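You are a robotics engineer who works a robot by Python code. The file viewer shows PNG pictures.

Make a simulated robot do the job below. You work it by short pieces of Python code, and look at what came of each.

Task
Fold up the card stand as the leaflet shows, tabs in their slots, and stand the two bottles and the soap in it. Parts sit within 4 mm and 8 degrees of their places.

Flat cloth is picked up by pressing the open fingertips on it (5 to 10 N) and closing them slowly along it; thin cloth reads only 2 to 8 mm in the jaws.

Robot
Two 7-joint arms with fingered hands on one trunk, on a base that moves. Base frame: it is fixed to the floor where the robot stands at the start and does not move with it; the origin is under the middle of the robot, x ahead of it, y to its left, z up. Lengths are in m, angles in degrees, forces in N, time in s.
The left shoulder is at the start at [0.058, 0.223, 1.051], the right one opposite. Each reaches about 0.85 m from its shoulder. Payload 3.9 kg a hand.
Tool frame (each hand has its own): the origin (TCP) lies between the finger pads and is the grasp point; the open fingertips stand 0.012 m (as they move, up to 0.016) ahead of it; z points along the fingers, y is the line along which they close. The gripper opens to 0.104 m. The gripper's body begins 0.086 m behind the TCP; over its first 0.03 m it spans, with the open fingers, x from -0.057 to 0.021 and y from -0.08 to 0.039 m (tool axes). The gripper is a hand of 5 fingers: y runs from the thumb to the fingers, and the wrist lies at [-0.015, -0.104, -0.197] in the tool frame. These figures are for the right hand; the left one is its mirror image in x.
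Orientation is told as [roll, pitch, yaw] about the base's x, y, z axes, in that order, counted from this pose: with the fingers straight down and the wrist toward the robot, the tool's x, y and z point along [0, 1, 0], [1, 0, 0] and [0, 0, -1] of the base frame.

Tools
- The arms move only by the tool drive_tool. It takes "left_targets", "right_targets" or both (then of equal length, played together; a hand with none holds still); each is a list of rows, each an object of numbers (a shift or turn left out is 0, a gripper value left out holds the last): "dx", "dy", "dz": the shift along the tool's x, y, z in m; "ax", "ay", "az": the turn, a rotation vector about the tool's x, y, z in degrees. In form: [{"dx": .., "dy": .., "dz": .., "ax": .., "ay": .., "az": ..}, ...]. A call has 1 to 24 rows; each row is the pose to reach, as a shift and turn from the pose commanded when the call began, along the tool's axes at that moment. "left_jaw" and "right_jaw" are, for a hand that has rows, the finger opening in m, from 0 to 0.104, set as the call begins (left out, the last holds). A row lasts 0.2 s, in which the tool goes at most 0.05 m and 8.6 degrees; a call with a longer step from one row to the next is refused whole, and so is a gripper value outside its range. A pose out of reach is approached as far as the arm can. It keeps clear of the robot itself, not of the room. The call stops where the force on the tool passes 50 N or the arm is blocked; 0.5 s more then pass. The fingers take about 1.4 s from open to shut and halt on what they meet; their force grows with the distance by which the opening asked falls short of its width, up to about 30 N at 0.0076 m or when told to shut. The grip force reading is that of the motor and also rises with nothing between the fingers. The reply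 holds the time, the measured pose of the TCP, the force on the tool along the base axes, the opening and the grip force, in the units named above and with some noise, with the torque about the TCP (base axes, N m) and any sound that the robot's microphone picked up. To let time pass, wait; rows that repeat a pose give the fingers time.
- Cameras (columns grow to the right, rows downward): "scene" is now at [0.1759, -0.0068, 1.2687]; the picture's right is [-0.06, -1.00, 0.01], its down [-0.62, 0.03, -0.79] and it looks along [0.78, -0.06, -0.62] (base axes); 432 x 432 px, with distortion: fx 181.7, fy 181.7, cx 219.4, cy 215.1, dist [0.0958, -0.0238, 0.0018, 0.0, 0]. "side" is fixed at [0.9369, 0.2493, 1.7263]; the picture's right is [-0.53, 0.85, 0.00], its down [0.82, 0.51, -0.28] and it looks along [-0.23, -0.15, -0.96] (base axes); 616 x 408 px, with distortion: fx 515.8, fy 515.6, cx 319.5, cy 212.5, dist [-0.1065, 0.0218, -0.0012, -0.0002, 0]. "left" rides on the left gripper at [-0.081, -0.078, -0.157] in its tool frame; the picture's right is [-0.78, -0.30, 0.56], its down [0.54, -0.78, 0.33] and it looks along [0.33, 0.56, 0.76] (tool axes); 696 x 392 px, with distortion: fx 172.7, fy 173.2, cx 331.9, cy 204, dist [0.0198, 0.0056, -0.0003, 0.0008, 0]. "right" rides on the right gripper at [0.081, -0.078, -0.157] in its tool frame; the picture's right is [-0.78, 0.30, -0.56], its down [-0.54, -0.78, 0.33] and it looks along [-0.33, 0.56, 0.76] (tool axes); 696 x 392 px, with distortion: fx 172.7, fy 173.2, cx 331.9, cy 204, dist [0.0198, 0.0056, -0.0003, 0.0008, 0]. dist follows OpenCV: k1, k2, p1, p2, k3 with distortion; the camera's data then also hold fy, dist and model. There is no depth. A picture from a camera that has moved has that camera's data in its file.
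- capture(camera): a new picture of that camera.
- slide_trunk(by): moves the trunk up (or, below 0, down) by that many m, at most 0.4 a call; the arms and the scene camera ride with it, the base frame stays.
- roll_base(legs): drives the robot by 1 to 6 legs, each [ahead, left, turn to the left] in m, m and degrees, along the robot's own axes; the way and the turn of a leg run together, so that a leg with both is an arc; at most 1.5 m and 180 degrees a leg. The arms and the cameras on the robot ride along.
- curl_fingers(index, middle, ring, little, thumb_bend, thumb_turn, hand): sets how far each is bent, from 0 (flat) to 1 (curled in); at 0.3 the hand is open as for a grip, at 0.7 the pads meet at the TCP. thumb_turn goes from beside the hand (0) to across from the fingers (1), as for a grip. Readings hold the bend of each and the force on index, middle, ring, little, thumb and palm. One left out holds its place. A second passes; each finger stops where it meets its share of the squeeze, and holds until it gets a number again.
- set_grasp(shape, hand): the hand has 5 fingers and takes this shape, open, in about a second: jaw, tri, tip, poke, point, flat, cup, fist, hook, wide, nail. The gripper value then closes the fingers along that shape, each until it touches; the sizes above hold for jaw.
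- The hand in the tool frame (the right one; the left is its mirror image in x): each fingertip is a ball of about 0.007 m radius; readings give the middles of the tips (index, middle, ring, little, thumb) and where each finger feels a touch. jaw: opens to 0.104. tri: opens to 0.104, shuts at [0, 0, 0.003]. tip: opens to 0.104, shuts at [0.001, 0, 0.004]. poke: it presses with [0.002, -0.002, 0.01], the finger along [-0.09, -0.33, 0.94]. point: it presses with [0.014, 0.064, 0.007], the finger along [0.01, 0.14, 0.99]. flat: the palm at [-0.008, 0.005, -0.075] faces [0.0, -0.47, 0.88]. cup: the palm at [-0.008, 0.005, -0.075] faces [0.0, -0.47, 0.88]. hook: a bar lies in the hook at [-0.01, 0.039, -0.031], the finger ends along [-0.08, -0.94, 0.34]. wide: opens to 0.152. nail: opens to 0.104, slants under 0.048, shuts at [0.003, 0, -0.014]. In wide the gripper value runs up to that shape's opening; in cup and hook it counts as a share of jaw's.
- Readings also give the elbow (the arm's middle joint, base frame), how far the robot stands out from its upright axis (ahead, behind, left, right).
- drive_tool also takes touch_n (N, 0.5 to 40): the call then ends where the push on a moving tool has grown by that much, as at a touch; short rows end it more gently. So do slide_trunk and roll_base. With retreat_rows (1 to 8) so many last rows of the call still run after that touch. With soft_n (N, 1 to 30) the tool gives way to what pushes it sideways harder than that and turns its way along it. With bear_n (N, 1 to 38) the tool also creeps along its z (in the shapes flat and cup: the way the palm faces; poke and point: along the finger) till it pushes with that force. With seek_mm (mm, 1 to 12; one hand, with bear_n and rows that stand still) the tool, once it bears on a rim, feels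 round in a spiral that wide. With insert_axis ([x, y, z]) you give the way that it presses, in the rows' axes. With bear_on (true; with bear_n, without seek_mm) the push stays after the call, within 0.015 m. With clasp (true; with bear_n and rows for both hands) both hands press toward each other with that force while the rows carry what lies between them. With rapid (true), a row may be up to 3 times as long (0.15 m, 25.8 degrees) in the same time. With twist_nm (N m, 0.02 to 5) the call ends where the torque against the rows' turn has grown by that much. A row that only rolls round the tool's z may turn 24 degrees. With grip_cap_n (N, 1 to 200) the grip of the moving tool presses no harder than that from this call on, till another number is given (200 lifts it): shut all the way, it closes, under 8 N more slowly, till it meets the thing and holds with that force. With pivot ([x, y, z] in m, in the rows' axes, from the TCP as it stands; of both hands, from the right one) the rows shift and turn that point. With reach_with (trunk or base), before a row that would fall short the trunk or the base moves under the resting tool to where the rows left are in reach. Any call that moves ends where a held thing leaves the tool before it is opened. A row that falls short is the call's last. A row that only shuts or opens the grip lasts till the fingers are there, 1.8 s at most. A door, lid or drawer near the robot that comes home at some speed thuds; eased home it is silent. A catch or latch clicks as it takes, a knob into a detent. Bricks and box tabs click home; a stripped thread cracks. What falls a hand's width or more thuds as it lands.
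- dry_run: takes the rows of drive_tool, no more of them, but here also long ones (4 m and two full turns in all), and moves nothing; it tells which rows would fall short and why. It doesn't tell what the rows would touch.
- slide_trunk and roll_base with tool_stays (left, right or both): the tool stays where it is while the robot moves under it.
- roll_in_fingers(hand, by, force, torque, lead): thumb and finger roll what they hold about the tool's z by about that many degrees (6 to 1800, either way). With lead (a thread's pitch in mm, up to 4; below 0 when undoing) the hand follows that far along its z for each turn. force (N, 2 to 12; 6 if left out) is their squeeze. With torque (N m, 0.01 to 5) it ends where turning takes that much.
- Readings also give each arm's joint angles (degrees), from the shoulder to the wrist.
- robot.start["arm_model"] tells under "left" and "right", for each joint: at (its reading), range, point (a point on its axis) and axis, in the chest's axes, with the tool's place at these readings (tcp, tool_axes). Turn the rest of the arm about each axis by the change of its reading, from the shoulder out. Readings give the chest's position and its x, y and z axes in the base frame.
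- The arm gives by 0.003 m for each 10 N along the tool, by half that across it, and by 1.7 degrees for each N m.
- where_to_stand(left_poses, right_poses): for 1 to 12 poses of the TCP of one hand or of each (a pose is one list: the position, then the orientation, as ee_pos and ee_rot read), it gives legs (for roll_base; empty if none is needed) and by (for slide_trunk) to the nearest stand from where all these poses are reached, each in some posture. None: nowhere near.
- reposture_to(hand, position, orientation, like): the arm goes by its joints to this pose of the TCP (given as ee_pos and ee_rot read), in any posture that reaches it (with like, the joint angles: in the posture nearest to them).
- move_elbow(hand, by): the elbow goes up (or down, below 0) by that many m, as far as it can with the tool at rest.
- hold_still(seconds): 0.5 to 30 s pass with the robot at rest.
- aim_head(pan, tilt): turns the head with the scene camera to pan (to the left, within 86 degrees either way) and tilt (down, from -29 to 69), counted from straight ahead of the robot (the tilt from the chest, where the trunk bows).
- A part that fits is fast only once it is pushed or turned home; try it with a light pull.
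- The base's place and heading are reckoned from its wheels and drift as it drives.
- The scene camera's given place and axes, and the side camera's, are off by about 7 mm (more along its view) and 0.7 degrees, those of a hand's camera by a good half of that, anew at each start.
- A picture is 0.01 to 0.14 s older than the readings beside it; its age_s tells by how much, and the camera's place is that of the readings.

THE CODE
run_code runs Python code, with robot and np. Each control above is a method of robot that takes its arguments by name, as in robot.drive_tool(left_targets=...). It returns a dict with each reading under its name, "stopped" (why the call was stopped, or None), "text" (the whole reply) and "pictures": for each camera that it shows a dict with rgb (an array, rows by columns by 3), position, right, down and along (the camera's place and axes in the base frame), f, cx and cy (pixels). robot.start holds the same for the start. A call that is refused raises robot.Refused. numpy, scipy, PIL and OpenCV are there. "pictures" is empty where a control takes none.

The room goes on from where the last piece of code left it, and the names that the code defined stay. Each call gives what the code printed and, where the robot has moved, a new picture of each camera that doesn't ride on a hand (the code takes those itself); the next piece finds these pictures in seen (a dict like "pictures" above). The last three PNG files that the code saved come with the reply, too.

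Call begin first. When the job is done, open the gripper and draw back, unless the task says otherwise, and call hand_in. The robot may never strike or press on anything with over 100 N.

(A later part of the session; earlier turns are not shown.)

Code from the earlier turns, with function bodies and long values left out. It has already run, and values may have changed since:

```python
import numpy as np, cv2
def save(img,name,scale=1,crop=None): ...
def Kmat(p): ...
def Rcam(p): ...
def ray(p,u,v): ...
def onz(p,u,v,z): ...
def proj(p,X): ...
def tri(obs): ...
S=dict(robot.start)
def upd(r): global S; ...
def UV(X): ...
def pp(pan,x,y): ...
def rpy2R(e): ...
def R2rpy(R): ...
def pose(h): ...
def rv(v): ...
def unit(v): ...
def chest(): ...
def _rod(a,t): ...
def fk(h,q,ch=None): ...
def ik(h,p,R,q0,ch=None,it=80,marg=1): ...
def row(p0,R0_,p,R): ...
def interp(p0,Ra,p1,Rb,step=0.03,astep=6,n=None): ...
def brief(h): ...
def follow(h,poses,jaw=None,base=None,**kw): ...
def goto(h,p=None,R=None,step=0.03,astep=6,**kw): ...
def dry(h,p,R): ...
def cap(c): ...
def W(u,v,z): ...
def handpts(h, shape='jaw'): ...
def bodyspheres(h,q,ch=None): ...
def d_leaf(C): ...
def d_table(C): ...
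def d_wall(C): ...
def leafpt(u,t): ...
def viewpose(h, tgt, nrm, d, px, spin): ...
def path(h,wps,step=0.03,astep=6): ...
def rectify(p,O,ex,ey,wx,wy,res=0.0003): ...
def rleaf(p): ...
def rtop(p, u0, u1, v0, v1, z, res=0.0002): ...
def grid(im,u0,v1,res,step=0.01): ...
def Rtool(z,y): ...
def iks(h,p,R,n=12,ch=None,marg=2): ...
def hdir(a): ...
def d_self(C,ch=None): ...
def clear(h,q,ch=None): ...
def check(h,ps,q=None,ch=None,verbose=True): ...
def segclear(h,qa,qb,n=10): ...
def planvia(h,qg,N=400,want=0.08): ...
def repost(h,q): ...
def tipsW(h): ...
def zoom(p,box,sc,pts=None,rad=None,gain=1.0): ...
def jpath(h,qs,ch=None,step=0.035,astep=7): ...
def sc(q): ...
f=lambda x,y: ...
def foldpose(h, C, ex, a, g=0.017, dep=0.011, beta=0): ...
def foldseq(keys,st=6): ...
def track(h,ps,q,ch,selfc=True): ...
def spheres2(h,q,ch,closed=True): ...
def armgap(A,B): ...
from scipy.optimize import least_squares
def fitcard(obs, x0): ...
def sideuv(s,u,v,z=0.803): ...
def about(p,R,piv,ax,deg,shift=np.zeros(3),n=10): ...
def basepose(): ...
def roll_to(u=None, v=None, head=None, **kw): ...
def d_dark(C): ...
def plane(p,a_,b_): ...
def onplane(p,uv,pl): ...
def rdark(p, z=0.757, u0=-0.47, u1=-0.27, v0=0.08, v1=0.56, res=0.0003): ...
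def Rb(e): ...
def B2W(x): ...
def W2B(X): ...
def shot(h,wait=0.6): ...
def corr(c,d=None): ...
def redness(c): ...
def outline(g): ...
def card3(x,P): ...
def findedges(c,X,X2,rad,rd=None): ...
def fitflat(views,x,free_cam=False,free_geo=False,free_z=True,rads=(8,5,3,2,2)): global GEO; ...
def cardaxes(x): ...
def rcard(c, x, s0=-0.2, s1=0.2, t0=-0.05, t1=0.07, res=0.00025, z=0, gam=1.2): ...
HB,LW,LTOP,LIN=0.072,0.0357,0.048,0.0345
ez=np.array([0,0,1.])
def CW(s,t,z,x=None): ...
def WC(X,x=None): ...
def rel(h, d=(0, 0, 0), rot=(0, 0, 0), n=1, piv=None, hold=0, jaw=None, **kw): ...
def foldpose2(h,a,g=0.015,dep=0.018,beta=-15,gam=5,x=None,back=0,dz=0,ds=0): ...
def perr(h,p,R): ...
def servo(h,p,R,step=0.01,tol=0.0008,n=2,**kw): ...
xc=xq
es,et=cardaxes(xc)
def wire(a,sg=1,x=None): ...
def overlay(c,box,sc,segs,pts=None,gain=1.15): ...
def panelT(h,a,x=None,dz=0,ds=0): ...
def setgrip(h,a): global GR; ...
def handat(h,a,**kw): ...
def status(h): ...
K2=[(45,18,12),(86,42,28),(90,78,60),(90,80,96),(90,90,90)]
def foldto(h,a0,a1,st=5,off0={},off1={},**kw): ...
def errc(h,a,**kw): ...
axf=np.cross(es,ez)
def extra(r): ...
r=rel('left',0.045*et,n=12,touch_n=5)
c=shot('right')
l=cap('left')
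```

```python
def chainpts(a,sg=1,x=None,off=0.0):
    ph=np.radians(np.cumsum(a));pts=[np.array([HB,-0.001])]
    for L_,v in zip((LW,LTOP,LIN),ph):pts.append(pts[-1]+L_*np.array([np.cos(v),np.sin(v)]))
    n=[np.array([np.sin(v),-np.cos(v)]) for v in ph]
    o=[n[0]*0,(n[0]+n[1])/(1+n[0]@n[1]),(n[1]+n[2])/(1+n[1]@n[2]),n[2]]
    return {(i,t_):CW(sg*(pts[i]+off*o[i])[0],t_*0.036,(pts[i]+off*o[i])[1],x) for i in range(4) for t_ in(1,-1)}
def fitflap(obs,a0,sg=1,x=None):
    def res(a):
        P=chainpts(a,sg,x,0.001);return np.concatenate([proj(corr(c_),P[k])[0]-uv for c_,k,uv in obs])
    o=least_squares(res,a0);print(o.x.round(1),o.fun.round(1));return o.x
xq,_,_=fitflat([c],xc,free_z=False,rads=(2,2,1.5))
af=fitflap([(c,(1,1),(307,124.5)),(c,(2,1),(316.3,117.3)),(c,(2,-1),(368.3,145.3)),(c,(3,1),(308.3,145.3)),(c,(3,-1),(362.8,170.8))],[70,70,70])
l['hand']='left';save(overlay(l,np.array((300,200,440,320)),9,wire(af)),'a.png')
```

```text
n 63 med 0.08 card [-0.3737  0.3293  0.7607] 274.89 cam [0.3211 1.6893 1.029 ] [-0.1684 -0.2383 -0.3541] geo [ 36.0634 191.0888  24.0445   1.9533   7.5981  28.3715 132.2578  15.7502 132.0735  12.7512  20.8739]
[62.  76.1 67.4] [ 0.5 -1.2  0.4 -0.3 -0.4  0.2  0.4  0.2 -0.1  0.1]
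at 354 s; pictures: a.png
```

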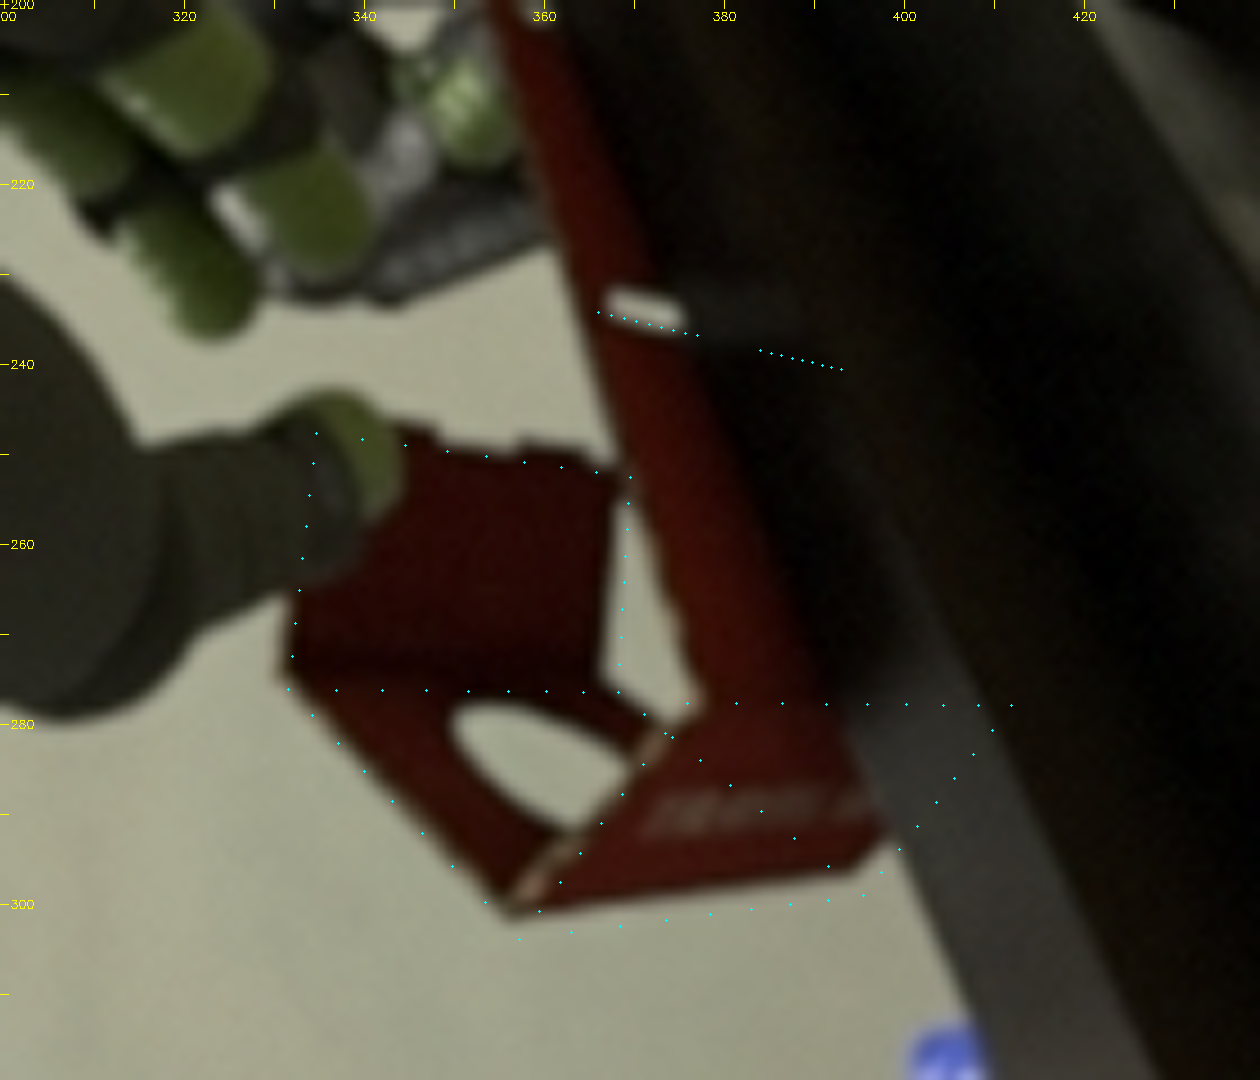

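```python
xc=xq;es,et=cardaxes(xc);axf=np.cross(es,ez)
FP=dict(g=0.0145,dep=0.018,beta=2)
pre=foldpose2('left',af,back=0.045,**FP);pin=foldpose2('left',af,**FP)
ps=path('left',[pre,pin],step=0.012,astep=5);em,cm,q=check('left',ps)
KO=[af,(62,110,55),(75,75,60),(108,45,50),(92,60,75),(85,65,112),(90,80,95),(90,90,90)]
sq=foldseq(KO,6);pp2=[foldpose2('left',a_,**FP) for a_ in sq]
em,m,sm,Q=track('left',ps+pp2,S['left_joint angles'],chest());print(em,m,sm,Q[-1].round())
B=spheres2('right',S['right_joint angles'],None);print([float(round(armgap(spheres2('left',q,None),B),3)) for q in Q])
for a_ in sq:
    P=chainpts(a_);print(a_.round(),WC(P[(2,1)])[[0,2]].round(3),WC(P[(3,1)])[[0,2]].round(3),end=' | ')
print();print(WC(B[0][:9]).round(3))
```

```text
check left err 0.0 clear leaf/table/wall/dark/self [ 0.3413  0.2862  0.6903 -0.0021  0.2081] q [  64.   28. -103.   85.  -97.  -72.  119.]
0.0001893097413866836 36.08516774517376 0.16483611346685917 [  80.   36. -111.   99.  -83.  -30.   65.]
[0.071, 0.07, 0.07, 0.07, 0.07, 0.07, 0.071, 0.071, 0.072, 0.073, 0.074, 0.075, 0.066, 0.058, 0.05, 0.043, 0.043, 0.041, 0.039, 0.038, 0.038, 0.039, 0.041, 0.038, 0.036, 0.034, 0.033, 0.033, 0.032, 0.03, 0.027, 0.025, 0.022, 0.02, 0.018, 0.019, 0.021, 0.023, 0.024, 0.027, 0.028, 0.03, 0.032, 0.033, 0.035, 0.037, 0.04, 0.037, 0.035, 0.034, 0.035, 0.036]
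[62. 76. 67.] [0.053 0.063] [0.022 0.048] | [62. 82. 65.] [0.05  0.059] [0.02  0.042] | [62. 87. 63.] [0.047 0.055] [0.018 0.036] | [62. 93. 61.] [0.045 0.051] [0.017 0.03 ] | [62. 99. 59.] [0.043 0.046] [0.017 0.024] | [ 62. 104.  57.] [0.042 0.042] [0.017 0.018] | [ 62. 110.  55.] [0.041 0.037] [0.018 0.012] | [ 64. 104.  56.] [0.041 0.041] [0.016 0.017] | [66. 98. 57.] [0.04  0.044] [0.014 0.022] | [68. 92. 58.] [0.04  0.048] [0.013 0.026] | [71. 87. 58.] [0.04  0.051] [0.011 0.031] | [73. 81. 59.] [0.04  0.054] [0.011 0.036] | [75. 75. 60.] [0.04  0.057] [0.01 0.04] | [80. 70. 58.] [0.036 0.058] [0.006 0.041] | [86. 65. 57.] [0.033 0.058] [0.002 0.042] | [92. 60. 55.] [0.029 0.058] [-0.002  0.042] | [97. 55. 53.] [0.025 0.057] [-0.006  0.042] | [102.  50.  52.] [0.022 0.056] [-0.01   0.042] | [108.  45.  50.] [0.018 0.055] [-0.014  0.041] | [105.  48.  55.] [0.02  0.055] [-0.01   0.039] | [102.  51.  60.] [0.022 0.056] [-0.007  0.037] | [98. 54. 65.] [0.024 0.057] [-0.003  0.036] | [95. 57. 70.] [0.026 0.057] [0.001 0.034] | [92. 60. 75.] [0.028 0.057] [0.005 0.032] | [91. 61. 80.] [0.029 0.057] [0.008 0.03 ] | [90. 61. 86.] [0.03  0.058] [0.011 0.029] | [89. 62. 91.] [0.031 0.058] [0.014 0.027] | [88. 63. 96.] [0.031 0.058] [0.018 0.026] | [ 87.  64. 101.] [0.032 0.058] [0.021 0.025] | [ 86.  64. 107.] [0.033 0.058] [0.025 0.025] | [ 85.  65. 112.] [0.034 0.059] [0.029 0.024] | [ 87.  70. 106.] [0.03  0.054] [0.026 0.019] | [ 88.  75. 101.] [0.027 0.048] [0.023 0.014] | [90. 80. 95.] [0.025 0.043] [0.022 0.009] | [90. 85. 92.] [0.024 0.039] [0.023 0.004] | [90. 90. 90.] [0.024 0.035] [0.024 0.   ] | 
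[[-0.048 -0.007  0.01 ]
 [-0.052 -0.022  0.008]
 [-0.077 -0.04   0.062]
 [-0.081 -0.051  0.067]
 [-0.061 -0.012  0.008]
 [-0.081 -0.01   0.043]
 [-0.096 -0.011  0.086]
 [-0.024 -0.018  0.047]
 [-0.037 -0.055  0.062]]
at 354 s; pictures: none, as the robot has not moved
```

```python
ps=path('left',[pre],step=0.012,astep=5);follow('left',ps,jaw=0.022)
servo('left',*pin,step=0.008)
c=shot('right');save(overlay(c,np.array((270,80,390,200)),10,wire(af),tipsW('left')[[0,1,4]],gain=1.3),'a.png')
upd(robot.drive_tool(left_targets=[{}]*2,left_jaw=0.010,grip_cap_n=15))
r=upd(robot.drive_tool(left_targets=[{}]*4,left_jaw=0.0,grip_cap_n=15));extra(r)
c=shot('right');status('left');save(overlay(c,np.array((270,80,390,200)),10,wire(af),tipsW('left')[[0,1,4]],gain=1.3),'b.png')
```

```text
servo left [0.0015 0.3269]
[]
left t 364.9 UV [-0.3493  0.2906  0.8181] rot [99.1, -64.4, 137.2] F [-0.4, -0.5, 0.1] w 0.0 ff 14.3 [7.6, 6.5, 0.0, 0.0, 13.9, 0.0] q [63.9, 28.4, -102.6, 85.3, -96.8, -72.3, 119.2] elb [0.0287 0.0557 0.8724] stop None
 tips [[-0.009, 0.0037, 0.0042], [0.008, 0.0044, 0.0035], [-0.0004, -0.0072, 0.0031]] meanF [-0.2 -0.4  0.1] holder [0.7 0.1 8.1] []
at 365 s; pictures: scene, side, a.png, b.png
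```

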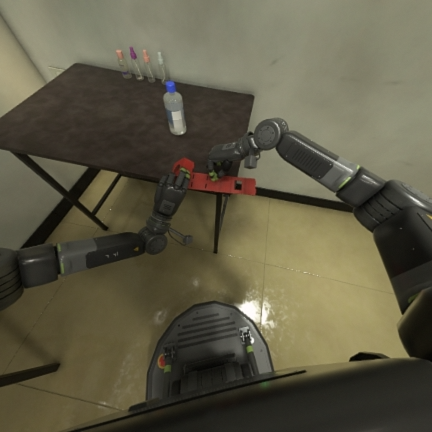

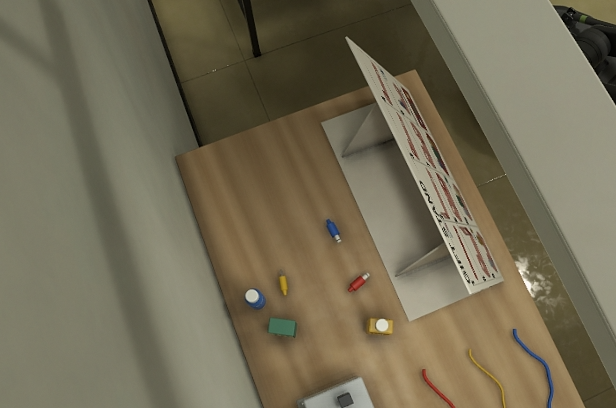

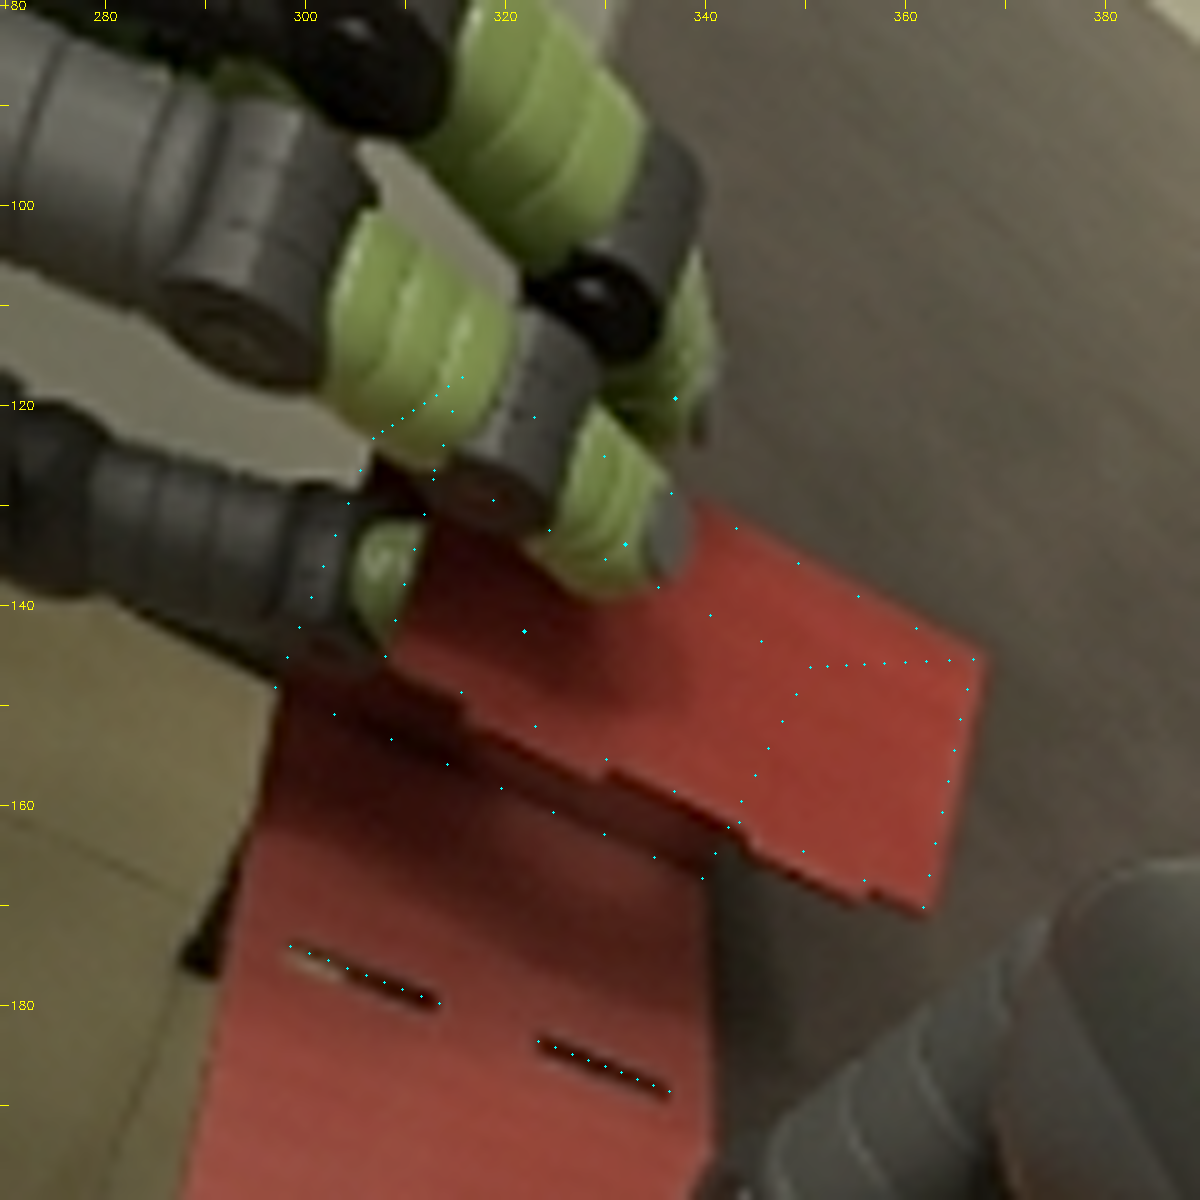

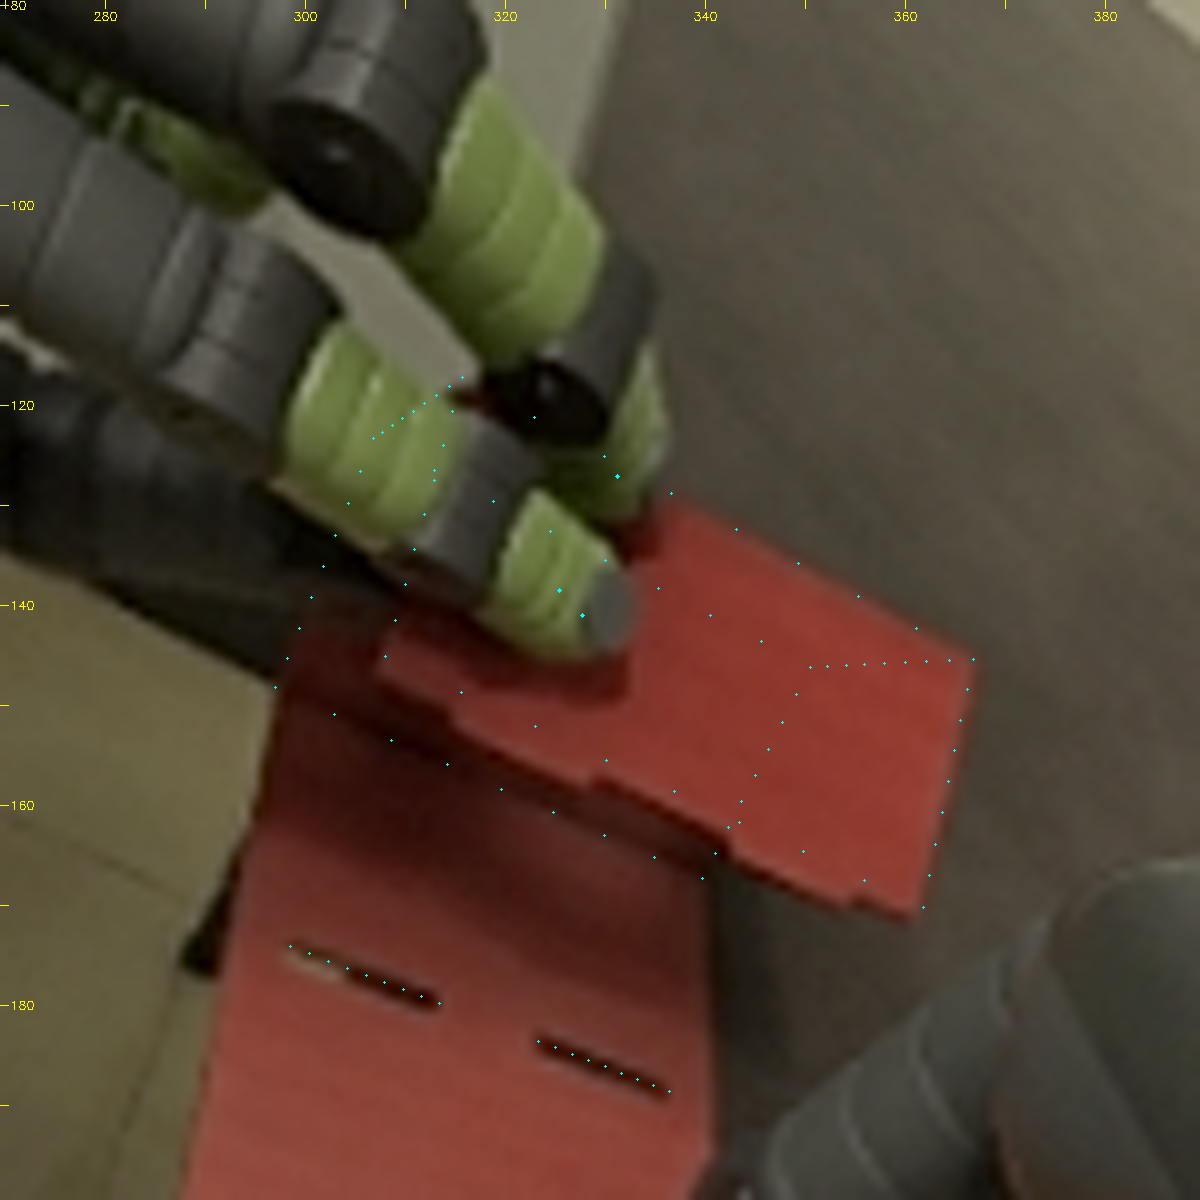

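```python
af2=fitflap([(c,(2,-1),(367,145.5)),(c,(3,1),(307.2,146)),(c,(3,-1),(361.5,171.6))],af)
setgrip('left',af2)
A1=(64,108,58)
r=foldto('left',af2,A1,2.5,touch_n=4)
c=shot('right');status('left');print(errc('left',A1));save(overlay(c,np.array((270,100,390,220)),10,wire(A1),gain=1.5),'a.png')
```

```text
[62.1 77.4 68. ] [ 0.1  0.1  0.4  0.3 -0.1 -0.3]
grip [ 0.0123 -0.021   0.0015]
[]
left t 368.5 UV [-0.3498  0.2995  0.7894] rot [92.5, -42.2, 142.5] F [-0.4, -0.5, 0.5] w 0.0 ff 14.4 [7.0, 6.7, 0.0, 0.0, 13.4, 0.1] q [68.0, 31.1, -107.0, 86.7, -100.2, -60.4, 106.6] elb [0.0246 0.0359 0.8974] stop None
 tips [[-0.01, 0.0036, 0.0037], [0.0075, 0.0058, 0.0045], [-0.0009, -0.0075, 0.0034]] meanF [-0.  -1.   0.6] holder [ 0.8 -0.2  8.4] []
(array([ 0.0006,  0.0002, -0.0006]), np.float64(0.29))
at 369 s; pictures: scene, side, a.png
```

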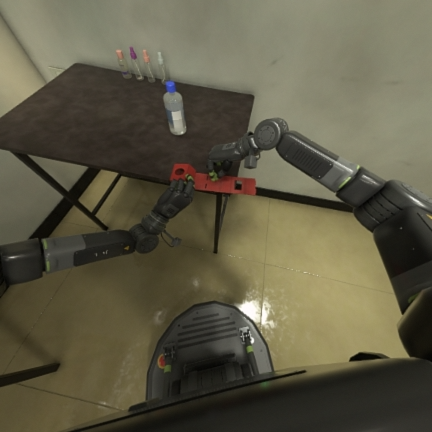

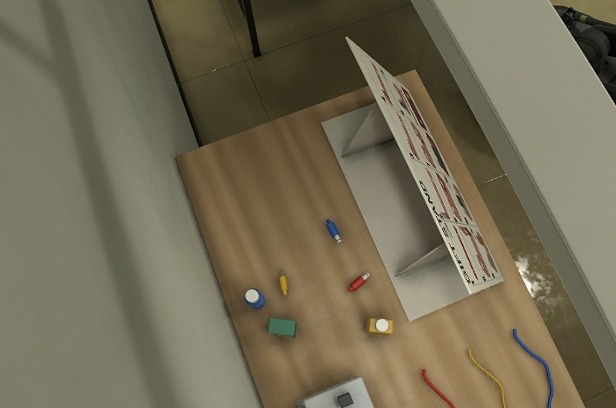

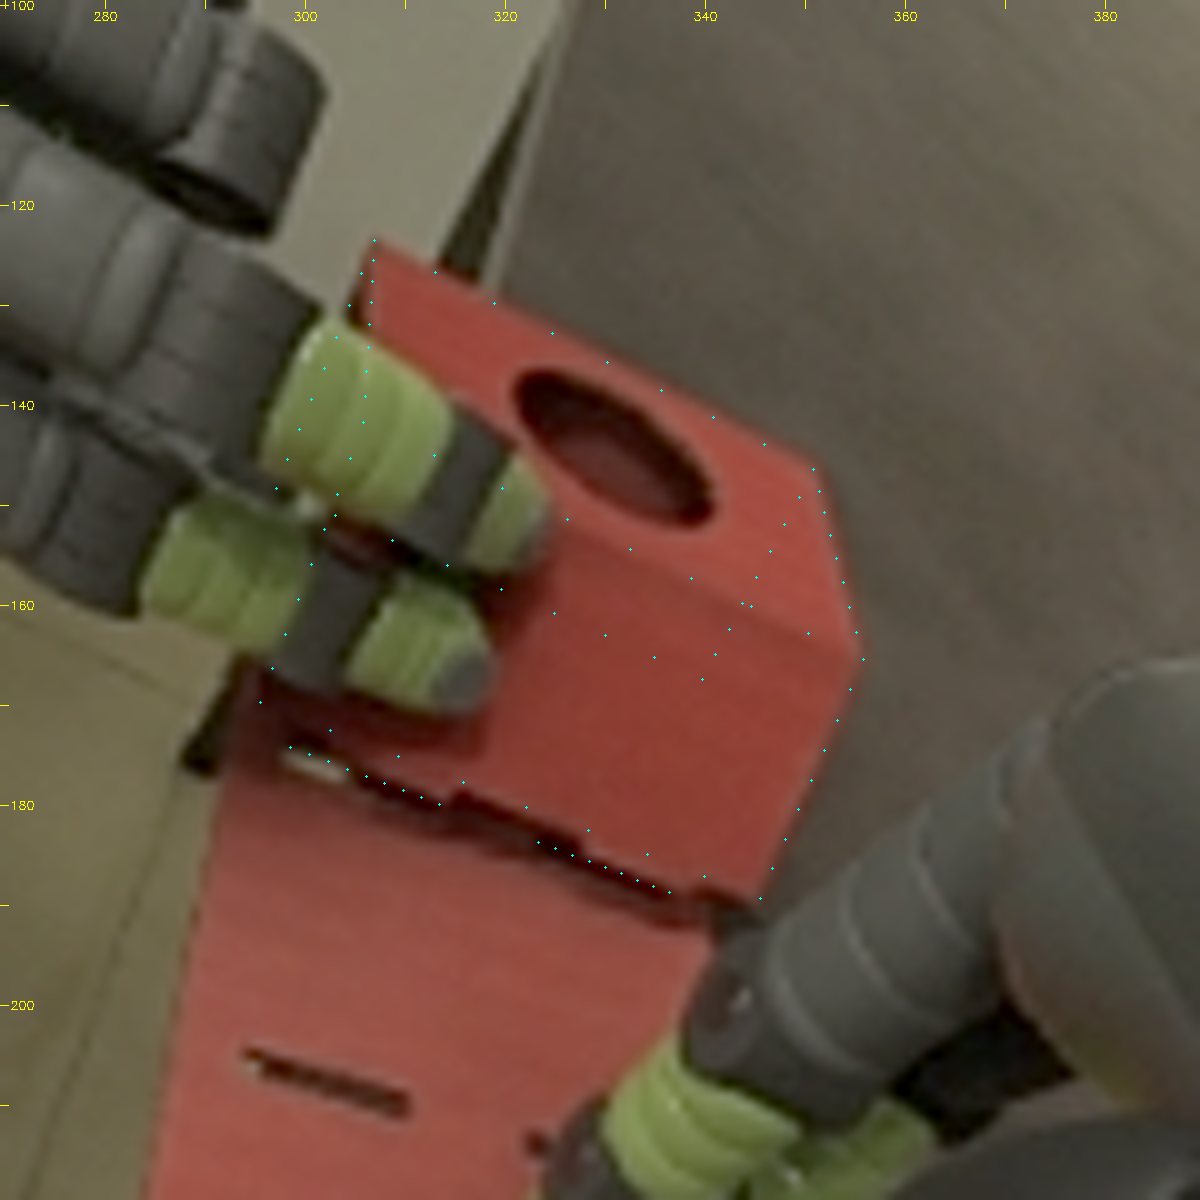

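```python
import inspect
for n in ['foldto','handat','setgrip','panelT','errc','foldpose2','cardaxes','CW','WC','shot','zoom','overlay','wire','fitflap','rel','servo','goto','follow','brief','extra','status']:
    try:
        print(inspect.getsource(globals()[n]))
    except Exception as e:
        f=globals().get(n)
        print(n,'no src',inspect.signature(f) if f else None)
```

```text
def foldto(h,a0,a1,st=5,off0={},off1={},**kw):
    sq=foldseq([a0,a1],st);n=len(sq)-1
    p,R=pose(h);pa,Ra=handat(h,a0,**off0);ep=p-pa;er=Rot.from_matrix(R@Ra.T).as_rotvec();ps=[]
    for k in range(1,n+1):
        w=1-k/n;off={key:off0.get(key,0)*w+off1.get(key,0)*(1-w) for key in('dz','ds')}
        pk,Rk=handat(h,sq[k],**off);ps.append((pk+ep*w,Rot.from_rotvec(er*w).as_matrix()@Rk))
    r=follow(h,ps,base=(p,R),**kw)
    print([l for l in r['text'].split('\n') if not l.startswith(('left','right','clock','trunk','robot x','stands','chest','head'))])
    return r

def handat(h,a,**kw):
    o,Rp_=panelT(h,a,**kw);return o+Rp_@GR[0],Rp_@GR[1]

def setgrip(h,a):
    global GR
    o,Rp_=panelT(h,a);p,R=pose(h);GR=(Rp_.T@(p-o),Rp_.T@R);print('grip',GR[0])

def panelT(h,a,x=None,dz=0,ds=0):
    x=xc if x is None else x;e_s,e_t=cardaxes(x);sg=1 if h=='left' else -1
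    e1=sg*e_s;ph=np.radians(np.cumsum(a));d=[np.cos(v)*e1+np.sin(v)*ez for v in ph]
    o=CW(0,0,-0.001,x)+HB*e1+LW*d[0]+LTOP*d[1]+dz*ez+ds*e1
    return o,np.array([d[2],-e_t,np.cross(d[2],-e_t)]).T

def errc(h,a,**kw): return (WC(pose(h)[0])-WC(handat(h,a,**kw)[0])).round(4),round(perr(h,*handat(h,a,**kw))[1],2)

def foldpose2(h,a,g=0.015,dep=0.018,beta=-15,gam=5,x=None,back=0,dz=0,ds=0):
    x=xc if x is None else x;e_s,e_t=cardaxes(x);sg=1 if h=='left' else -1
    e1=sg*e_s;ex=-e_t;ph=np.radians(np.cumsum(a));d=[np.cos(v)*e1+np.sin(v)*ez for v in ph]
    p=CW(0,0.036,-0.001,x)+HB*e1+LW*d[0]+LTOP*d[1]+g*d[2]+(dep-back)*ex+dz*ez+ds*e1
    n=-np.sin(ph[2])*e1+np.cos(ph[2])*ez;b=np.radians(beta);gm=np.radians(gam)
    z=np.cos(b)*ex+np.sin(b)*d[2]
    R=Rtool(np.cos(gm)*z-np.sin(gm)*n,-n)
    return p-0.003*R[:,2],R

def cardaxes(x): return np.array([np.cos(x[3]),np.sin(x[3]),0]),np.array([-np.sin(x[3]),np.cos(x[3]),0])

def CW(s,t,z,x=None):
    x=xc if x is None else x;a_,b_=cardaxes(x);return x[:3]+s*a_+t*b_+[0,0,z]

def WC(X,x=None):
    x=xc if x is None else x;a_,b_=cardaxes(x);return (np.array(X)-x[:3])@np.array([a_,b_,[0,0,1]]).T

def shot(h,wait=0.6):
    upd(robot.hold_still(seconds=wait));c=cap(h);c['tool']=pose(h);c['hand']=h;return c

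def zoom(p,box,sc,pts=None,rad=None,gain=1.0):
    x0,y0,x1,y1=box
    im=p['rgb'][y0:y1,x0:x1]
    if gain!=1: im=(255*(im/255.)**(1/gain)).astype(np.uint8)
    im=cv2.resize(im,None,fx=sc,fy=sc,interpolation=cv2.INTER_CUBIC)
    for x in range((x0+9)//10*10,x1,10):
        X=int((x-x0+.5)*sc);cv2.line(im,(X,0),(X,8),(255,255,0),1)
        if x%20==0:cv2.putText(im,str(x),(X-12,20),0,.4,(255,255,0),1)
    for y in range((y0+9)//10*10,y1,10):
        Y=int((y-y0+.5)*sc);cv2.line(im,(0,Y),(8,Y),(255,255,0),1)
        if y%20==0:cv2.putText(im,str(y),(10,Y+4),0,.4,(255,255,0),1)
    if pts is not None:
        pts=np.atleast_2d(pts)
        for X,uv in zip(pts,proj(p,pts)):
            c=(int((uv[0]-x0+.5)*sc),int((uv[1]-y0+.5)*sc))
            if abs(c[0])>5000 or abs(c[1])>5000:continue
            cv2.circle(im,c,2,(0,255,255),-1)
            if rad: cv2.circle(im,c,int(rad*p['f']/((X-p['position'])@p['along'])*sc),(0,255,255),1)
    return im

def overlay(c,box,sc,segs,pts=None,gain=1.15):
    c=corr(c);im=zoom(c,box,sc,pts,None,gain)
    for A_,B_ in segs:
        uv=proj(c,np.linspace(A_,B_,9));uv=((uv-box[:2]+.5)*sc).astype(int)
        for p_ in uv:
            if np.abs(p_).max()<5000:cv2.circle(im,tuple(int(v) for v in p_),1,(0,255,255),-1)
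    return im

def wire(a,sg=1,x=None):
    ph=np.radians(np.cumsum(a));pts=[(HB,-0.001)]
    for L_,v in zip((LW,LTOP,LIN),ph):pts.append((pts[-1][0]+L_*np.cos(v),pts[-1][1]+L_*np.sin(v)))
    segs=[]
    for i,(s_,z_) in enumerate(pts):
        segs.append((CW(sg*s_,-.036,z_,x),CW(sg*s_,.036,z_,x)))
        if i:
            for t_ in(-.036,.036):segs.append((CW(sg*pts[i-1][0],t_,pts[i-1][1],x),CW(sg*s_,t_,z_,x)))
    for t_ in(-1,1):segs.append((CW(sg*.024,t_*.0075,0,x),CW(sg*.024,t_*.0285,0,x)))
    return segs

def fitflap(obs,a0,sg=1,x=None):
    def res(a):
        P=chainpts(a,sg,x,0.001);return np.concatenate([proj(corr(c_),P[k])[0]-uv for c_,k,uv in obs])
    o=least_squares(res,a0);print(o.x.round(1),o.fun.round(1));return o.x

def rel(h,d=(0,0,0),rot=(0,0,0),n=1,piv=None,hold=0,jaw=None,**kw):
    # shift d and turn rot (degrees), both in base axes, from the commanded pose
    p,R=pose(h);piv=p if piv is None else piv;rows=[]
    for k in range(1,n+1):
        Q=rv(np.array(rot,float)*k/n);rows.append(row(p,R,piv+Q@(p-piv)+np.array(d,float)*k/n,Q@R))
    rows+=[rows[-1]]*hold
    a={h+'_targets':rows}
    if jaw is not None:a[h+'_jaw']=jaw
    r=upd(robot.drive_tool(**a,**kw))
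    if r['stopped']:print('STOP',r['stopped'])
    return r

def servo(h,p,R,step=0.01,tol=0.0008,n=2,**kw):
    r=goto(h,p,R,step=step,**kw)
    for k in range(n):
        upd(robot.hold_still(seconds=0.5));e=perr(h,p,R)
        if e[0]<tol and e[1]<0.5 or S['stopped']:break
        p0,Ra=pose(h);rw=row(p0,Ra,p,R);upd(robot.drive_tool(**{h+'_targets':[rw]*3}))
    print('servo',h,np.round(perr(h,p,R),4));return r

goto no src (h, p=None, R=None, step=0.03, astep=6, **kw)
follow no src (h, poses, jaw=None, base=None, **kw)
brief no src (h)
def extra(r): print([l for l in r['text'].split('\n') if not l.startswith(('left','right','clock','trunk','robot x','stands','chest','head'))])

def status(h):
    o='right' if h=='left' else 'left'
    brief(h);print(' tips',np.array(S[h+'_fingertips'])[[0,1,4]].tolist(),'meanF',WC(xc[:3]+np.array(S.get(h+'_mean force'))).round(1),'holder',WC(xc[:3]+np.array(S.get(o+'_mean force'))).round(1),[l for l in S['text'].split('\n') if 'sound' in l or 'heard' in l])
at 369 s; pictures: none, as the robot has not moved
```

```python
cr=shot('right');cl=cap('left');cs=cap('scene')
print(A1);status('left')
save('a.png',overlay(cr,np.array([220,80,440,260]),4,wire(A1)))
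save('b.png',zoom(cl,(180,60,560,340),2))
save('c.png',zoom(cs,(60,120,380,420),3))
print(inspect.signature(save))
```

```text
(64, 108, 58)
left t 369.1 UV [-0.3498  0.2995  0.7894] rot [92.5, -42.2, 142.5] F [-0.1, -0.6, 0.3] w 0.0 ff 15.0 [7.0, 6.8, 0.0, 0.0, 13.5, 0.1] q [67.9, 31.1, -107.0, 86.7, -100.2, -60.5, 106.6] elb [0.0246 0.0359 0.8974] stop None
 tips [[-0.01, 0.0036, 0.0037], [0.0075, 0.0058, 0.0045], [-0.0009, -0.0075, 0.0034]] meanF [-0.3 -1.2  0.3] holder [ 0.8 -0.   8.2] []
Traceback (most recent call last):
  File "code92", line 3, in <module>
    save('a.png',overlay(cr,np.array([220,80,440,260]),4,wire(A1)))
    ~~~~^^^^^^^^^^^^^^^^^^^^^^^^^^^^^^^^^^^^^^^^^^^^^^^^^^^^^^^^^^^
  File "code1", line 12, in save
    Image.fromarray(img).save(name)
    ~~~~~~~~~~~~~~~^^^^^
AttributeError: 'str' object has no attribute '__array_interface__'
at 369 s; pictures: scene, side
```

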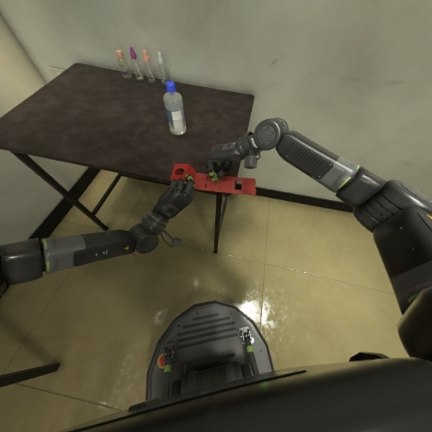

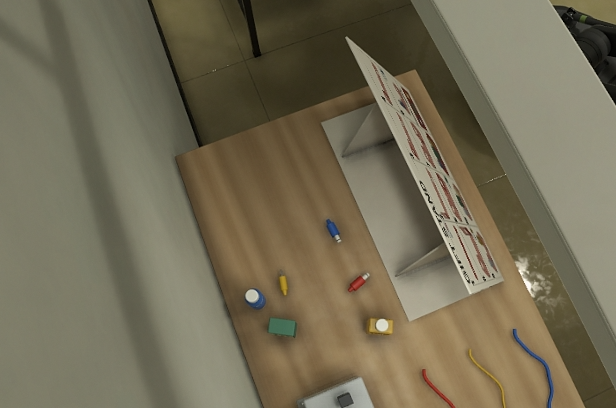

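```python
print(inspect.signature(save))
save(overlay(cr,np.array([220,80,440,260]),4,wire(A1)),'a.png')
save(zoom(cl,(180,60,560,340),2),'b.png')
save(zoom(cs,(140,120,280,240),6),'c.png')
```

```text
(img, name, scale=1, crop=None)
at 369 s; pictures: a.png, b.png, c.png
```

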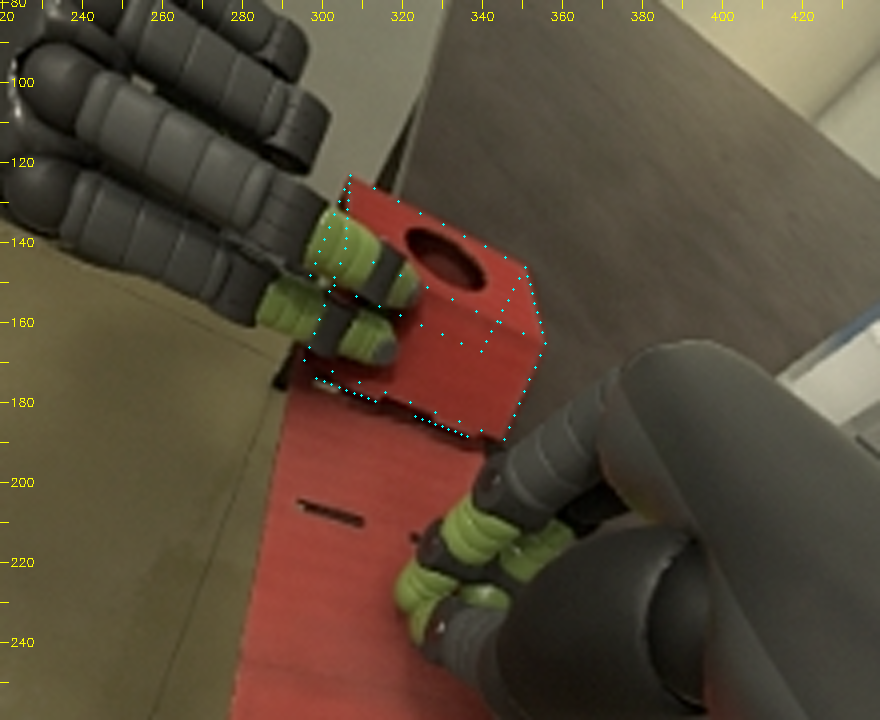

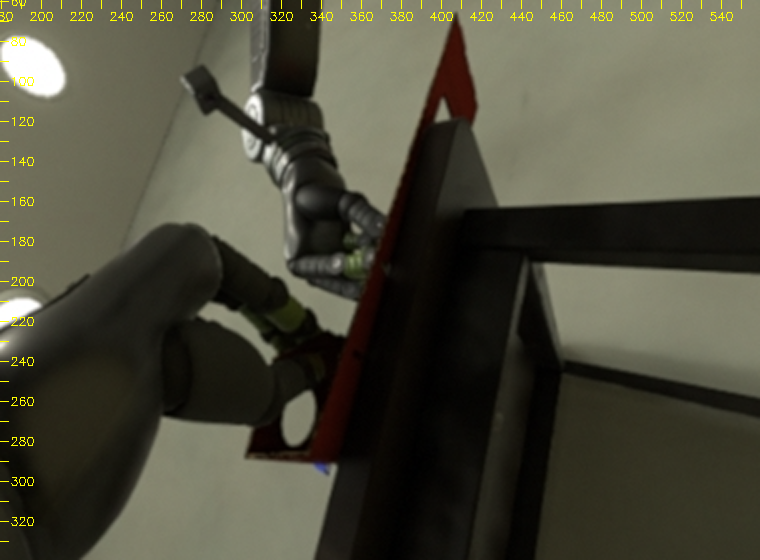

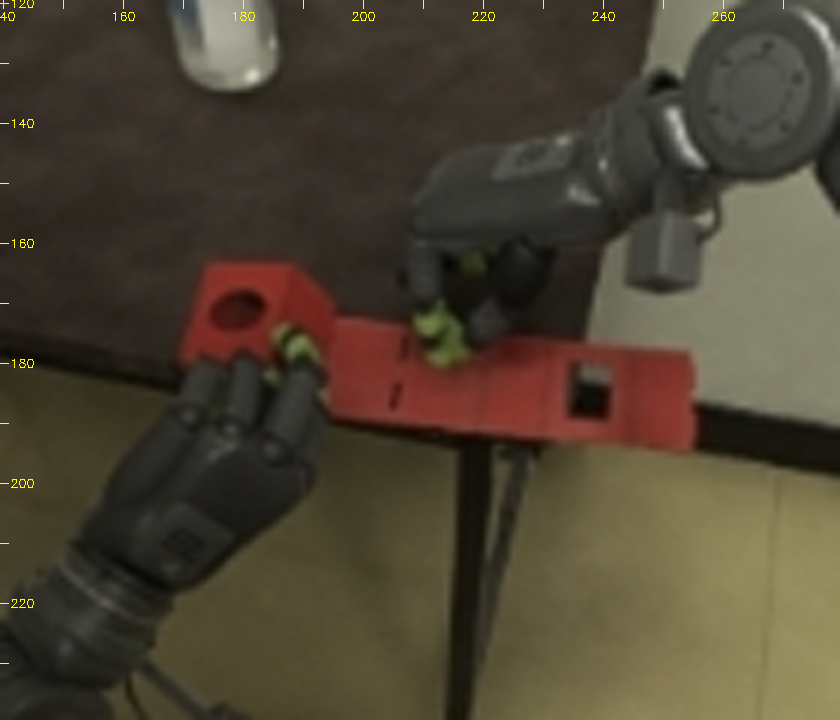

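```python
A2=(78,82,62);A3=(105,66,66)
for a in foldseq([A1,A2,A3],8):
    P=chainpts(a,1,None,0.001)
    ph=np.radians(np.cumsum(a));tip=np.array([HB,-0.001])+sum(L_*np.array([np.cos(v),np.sin(v)]) for L_,v in zip((LW,LTOP,LIN+0.002),ph))
    print(np.round(a),tip.round(4),WC(handat('left',a)[0]).round(4))
r=foldto('left',A1,A2,5,touch_n=4);status('left');print(errc('left',A2))
if not r['stopped']:
    r=foldto('left',A2,A3,4,touch_n=4);status('left');print(errc('left',A3))
cr=shot('right')
save(overlay(cr,np.array([220,80,440,260]),4,wire(A3)),'a.png')
```

```text
[ 64. 108.  58.] [0.0167 0.0098] [0.0311 0.021  0.0294]
[ 68. 102.  59.] [0.0141 0.014 ] [0.0292 0.021  0.0331]
[71. 95. 60.] [0.0117 0.0181] [0.0274 0.021  0.0366]
[74. 88. 61.] [0.0094 0.0221] [0.0257 0.021  0.04  ]
[78. 82. 62.] [0.0072 0.0259] [0.0242 0.021  0.0433]
[85. 78. 63.] [0.004  0.0226] [0.0198 0.021  0.0411]
[92. 74. 64.] [0.0009 0.019 ] [0.0155 0.021  0.0384]
[98. 70. 65.] [-0.002   0.0149] [0.0113 0.021  0.0352]
[105.  66.  66.] [-0.0045  0.0104] [0.0074 0.021  0.0315]
[]
left t 370.7 UV [-0.3515  0.3075  0.8035] rot [94.6, -49.9, 140.9] F [0.9, 0.1, 0.1] w 0.0 ff 15.3 [7.3, 6.4, 0.0, 0.0, 13.9, 0.0] q [66.1, 29.4, -104.6, 86.5, -99.2, -64.1, 109.8] elb [0.0237 0.0428 0.8836] stop None
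 tips [[-0.01, 0.0036, 0.0037], [0.0076, 0.005, 0.0039], [-0.0009, -0.0075, 0.0034]] meanF [-0.3 -1.2  0.3] holder [ 0.8 -0.   8.2] []
(array([-0.0006, -0.0007, -0.0004]), np.float64(0.26))
[]
left t 372.6 UV [-0.3505  0.3239  0.7929] rot [91.8, -35.4, 143.1] F [0.7, -0.7, 0.0] w 0.0 ff 15.0 [7.3, 6.1, 0.1, 0.0, 14.3, 0.0] q [69.8, 30.3, -107.4, 90.1, -97.1, -55.1, 97.6] elb [0.0184 0.0382 0.9006] stop None
 tips [[-0.01, 0.0036, 0.0037], [0.0076, 0.005, 0.0039], [-0.0009, -0.0075, 0.0034]] meanF [-0.3 -1.2  0.3] holder [ 0.8 -0.   8.2] []
(array([-0.0001,  0.0017,  0.0007]), np.float64(0.25))
at 373 s; pictures: scene, side, a.png
```

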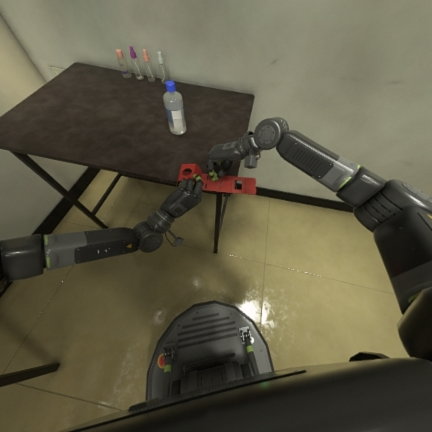

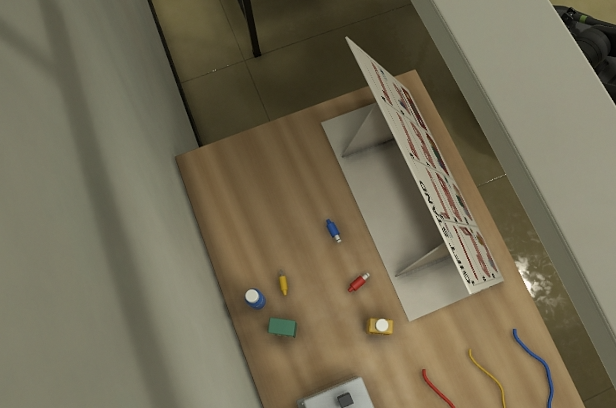

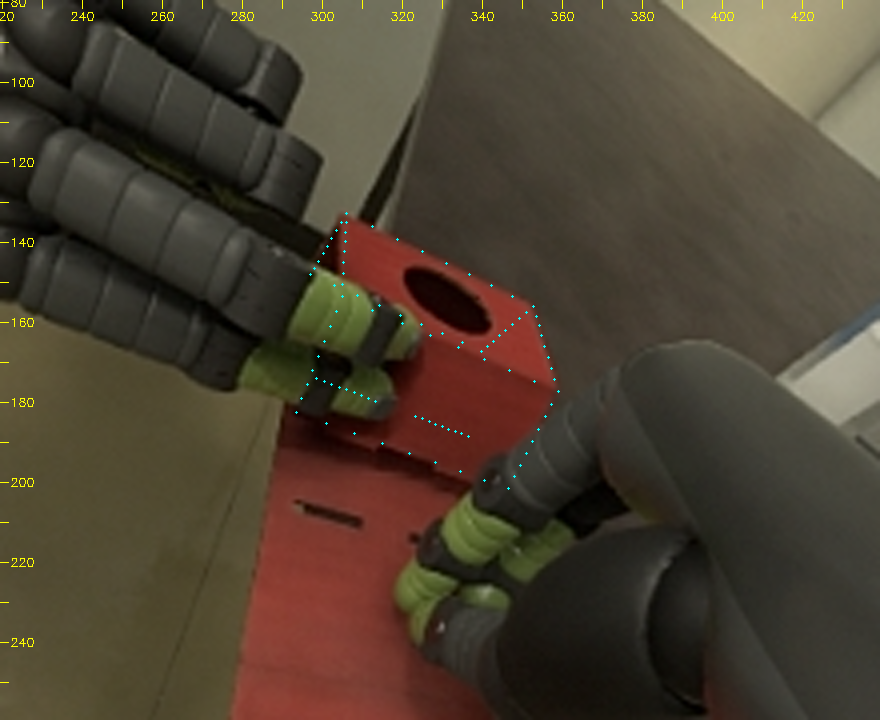

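```python
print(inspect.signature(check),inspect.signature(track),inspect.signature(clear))
A4=(84,68,85);A5=(74,72,114)
sq=foldseq([A3,A4,A5,(90,80,96),(90,90,90)],8)
for a in sq:
    ph=np.radians(np.cumsum(a));tip=np.array([HB,-0.001])+sum(L_*np.array([np.cos(v),np.sin(v)]) for L_,v in zip((LW,LTOP,LIN+0.002),ph))
    print(np.round(a),tip.round(4),WC(handat('left',a)[0]).round(4))
print(check('left',[handat('left',a) for a in sq]))
```

```text
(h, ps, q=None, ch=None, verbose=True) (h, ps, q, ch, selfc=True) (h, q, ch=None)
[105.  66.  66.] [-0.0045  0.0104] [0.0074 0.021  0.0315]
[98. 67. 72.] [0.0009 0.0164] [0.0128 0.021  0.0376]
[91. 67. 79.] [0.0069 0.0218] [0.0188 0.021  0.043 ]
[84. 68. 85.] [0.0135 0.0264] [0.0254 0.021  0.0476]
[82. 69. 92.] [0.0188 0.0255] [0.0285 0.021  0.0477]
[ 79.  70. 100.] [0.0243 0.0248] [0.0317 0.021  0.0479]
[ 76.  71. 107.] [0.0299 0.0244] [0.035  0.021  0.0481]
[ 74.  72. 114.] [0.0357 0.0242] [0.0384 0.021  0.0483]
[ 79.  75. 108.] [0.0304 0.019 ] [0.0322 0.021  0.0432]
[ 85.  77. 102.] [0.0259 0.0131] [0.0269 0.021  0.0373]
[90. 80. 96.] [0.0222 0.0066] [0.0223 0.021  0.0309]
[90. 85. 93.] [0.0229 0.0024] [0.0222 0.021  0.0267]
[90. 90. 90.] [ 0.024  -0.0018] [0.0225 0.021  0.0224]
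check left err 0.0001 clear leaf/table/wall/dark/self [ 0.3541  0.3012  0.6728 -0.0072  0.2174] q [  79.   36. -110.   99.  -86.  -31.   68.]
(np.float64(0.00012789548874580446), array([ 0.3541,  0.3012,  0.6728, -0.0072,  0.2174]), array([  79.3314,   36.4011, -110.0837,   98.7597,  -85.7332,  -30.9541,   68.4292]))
at 373 s; pictures: none, as the robot has not moved
```

```python
r=foldto('left',A3,A4,5,touch_n=4);status('left');print(errc('left',A4))
if not r['stopped']:
    r=foldto('left',A4,A5,4,touch_n=4);status('left');print(errc('left',A5))
cr=shot('right');cl=cap('left')
save(overlay(cr,np.array([220,80,440,260]),4,wire(A5)),'a.png')
save(overlay(cl,np.array([220,120,460,320]),4,wire(A5),gain=1.6),'b.png')
```

```text
[]
left t 374.6 UV [-0.3512  0.3079  0.8063] rot [91.6, -35.4, 143.2] F [0.8, 0.7, -0.6] w 0.0 ff 14.9 [7.9, 5.7, 0.1, 0.1, 14.0, 0.0] q [71.6, 33.3, -107.2, 92.3, -97.3, -53.9, 99.2] elb [0.027  0.0244 0.9135] stop None
 tips [[-0.0087, 0.0042, 0.0037], [0.0076, 0.005, 0.0039], [-0.0009, -0.0075, 0.0034]] meanF [ 0.5 -0.6  0.2] holder [0.6 0.1 8.4] []
(array([-0.0022, -0.0004, -0.002 ]), np.float64(0.31))
[]
left t 376.7 UV [-0.3481  0.2919  0.8097] rot [89.4, -12.4, 143.7] F [-2.4, -0.4, -0.2] w 0.0 ff 14.9 [8.2, 5.5, 0.0, 0.1, 18.0, 0.0] q [80.0, 39.1, -110.2, 99.3, -93.2, -37.2, 82.7] elb [0.0344 0.0005 0.9522] stop None
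 tips [[-0.009, 0.0051, 0.0046], [0.0076, 0.005, 0.0039], [-0.0023, -0.0073, 0.0028]] meanF [ 0.5 -0.6  0.2] holder [0.6 0.1 8.4] []
(array([0.001 , 0.0013, 0.0007]), np.float64(0.28))
at 377 s; pictures: scene, side, a.png, b.png
```

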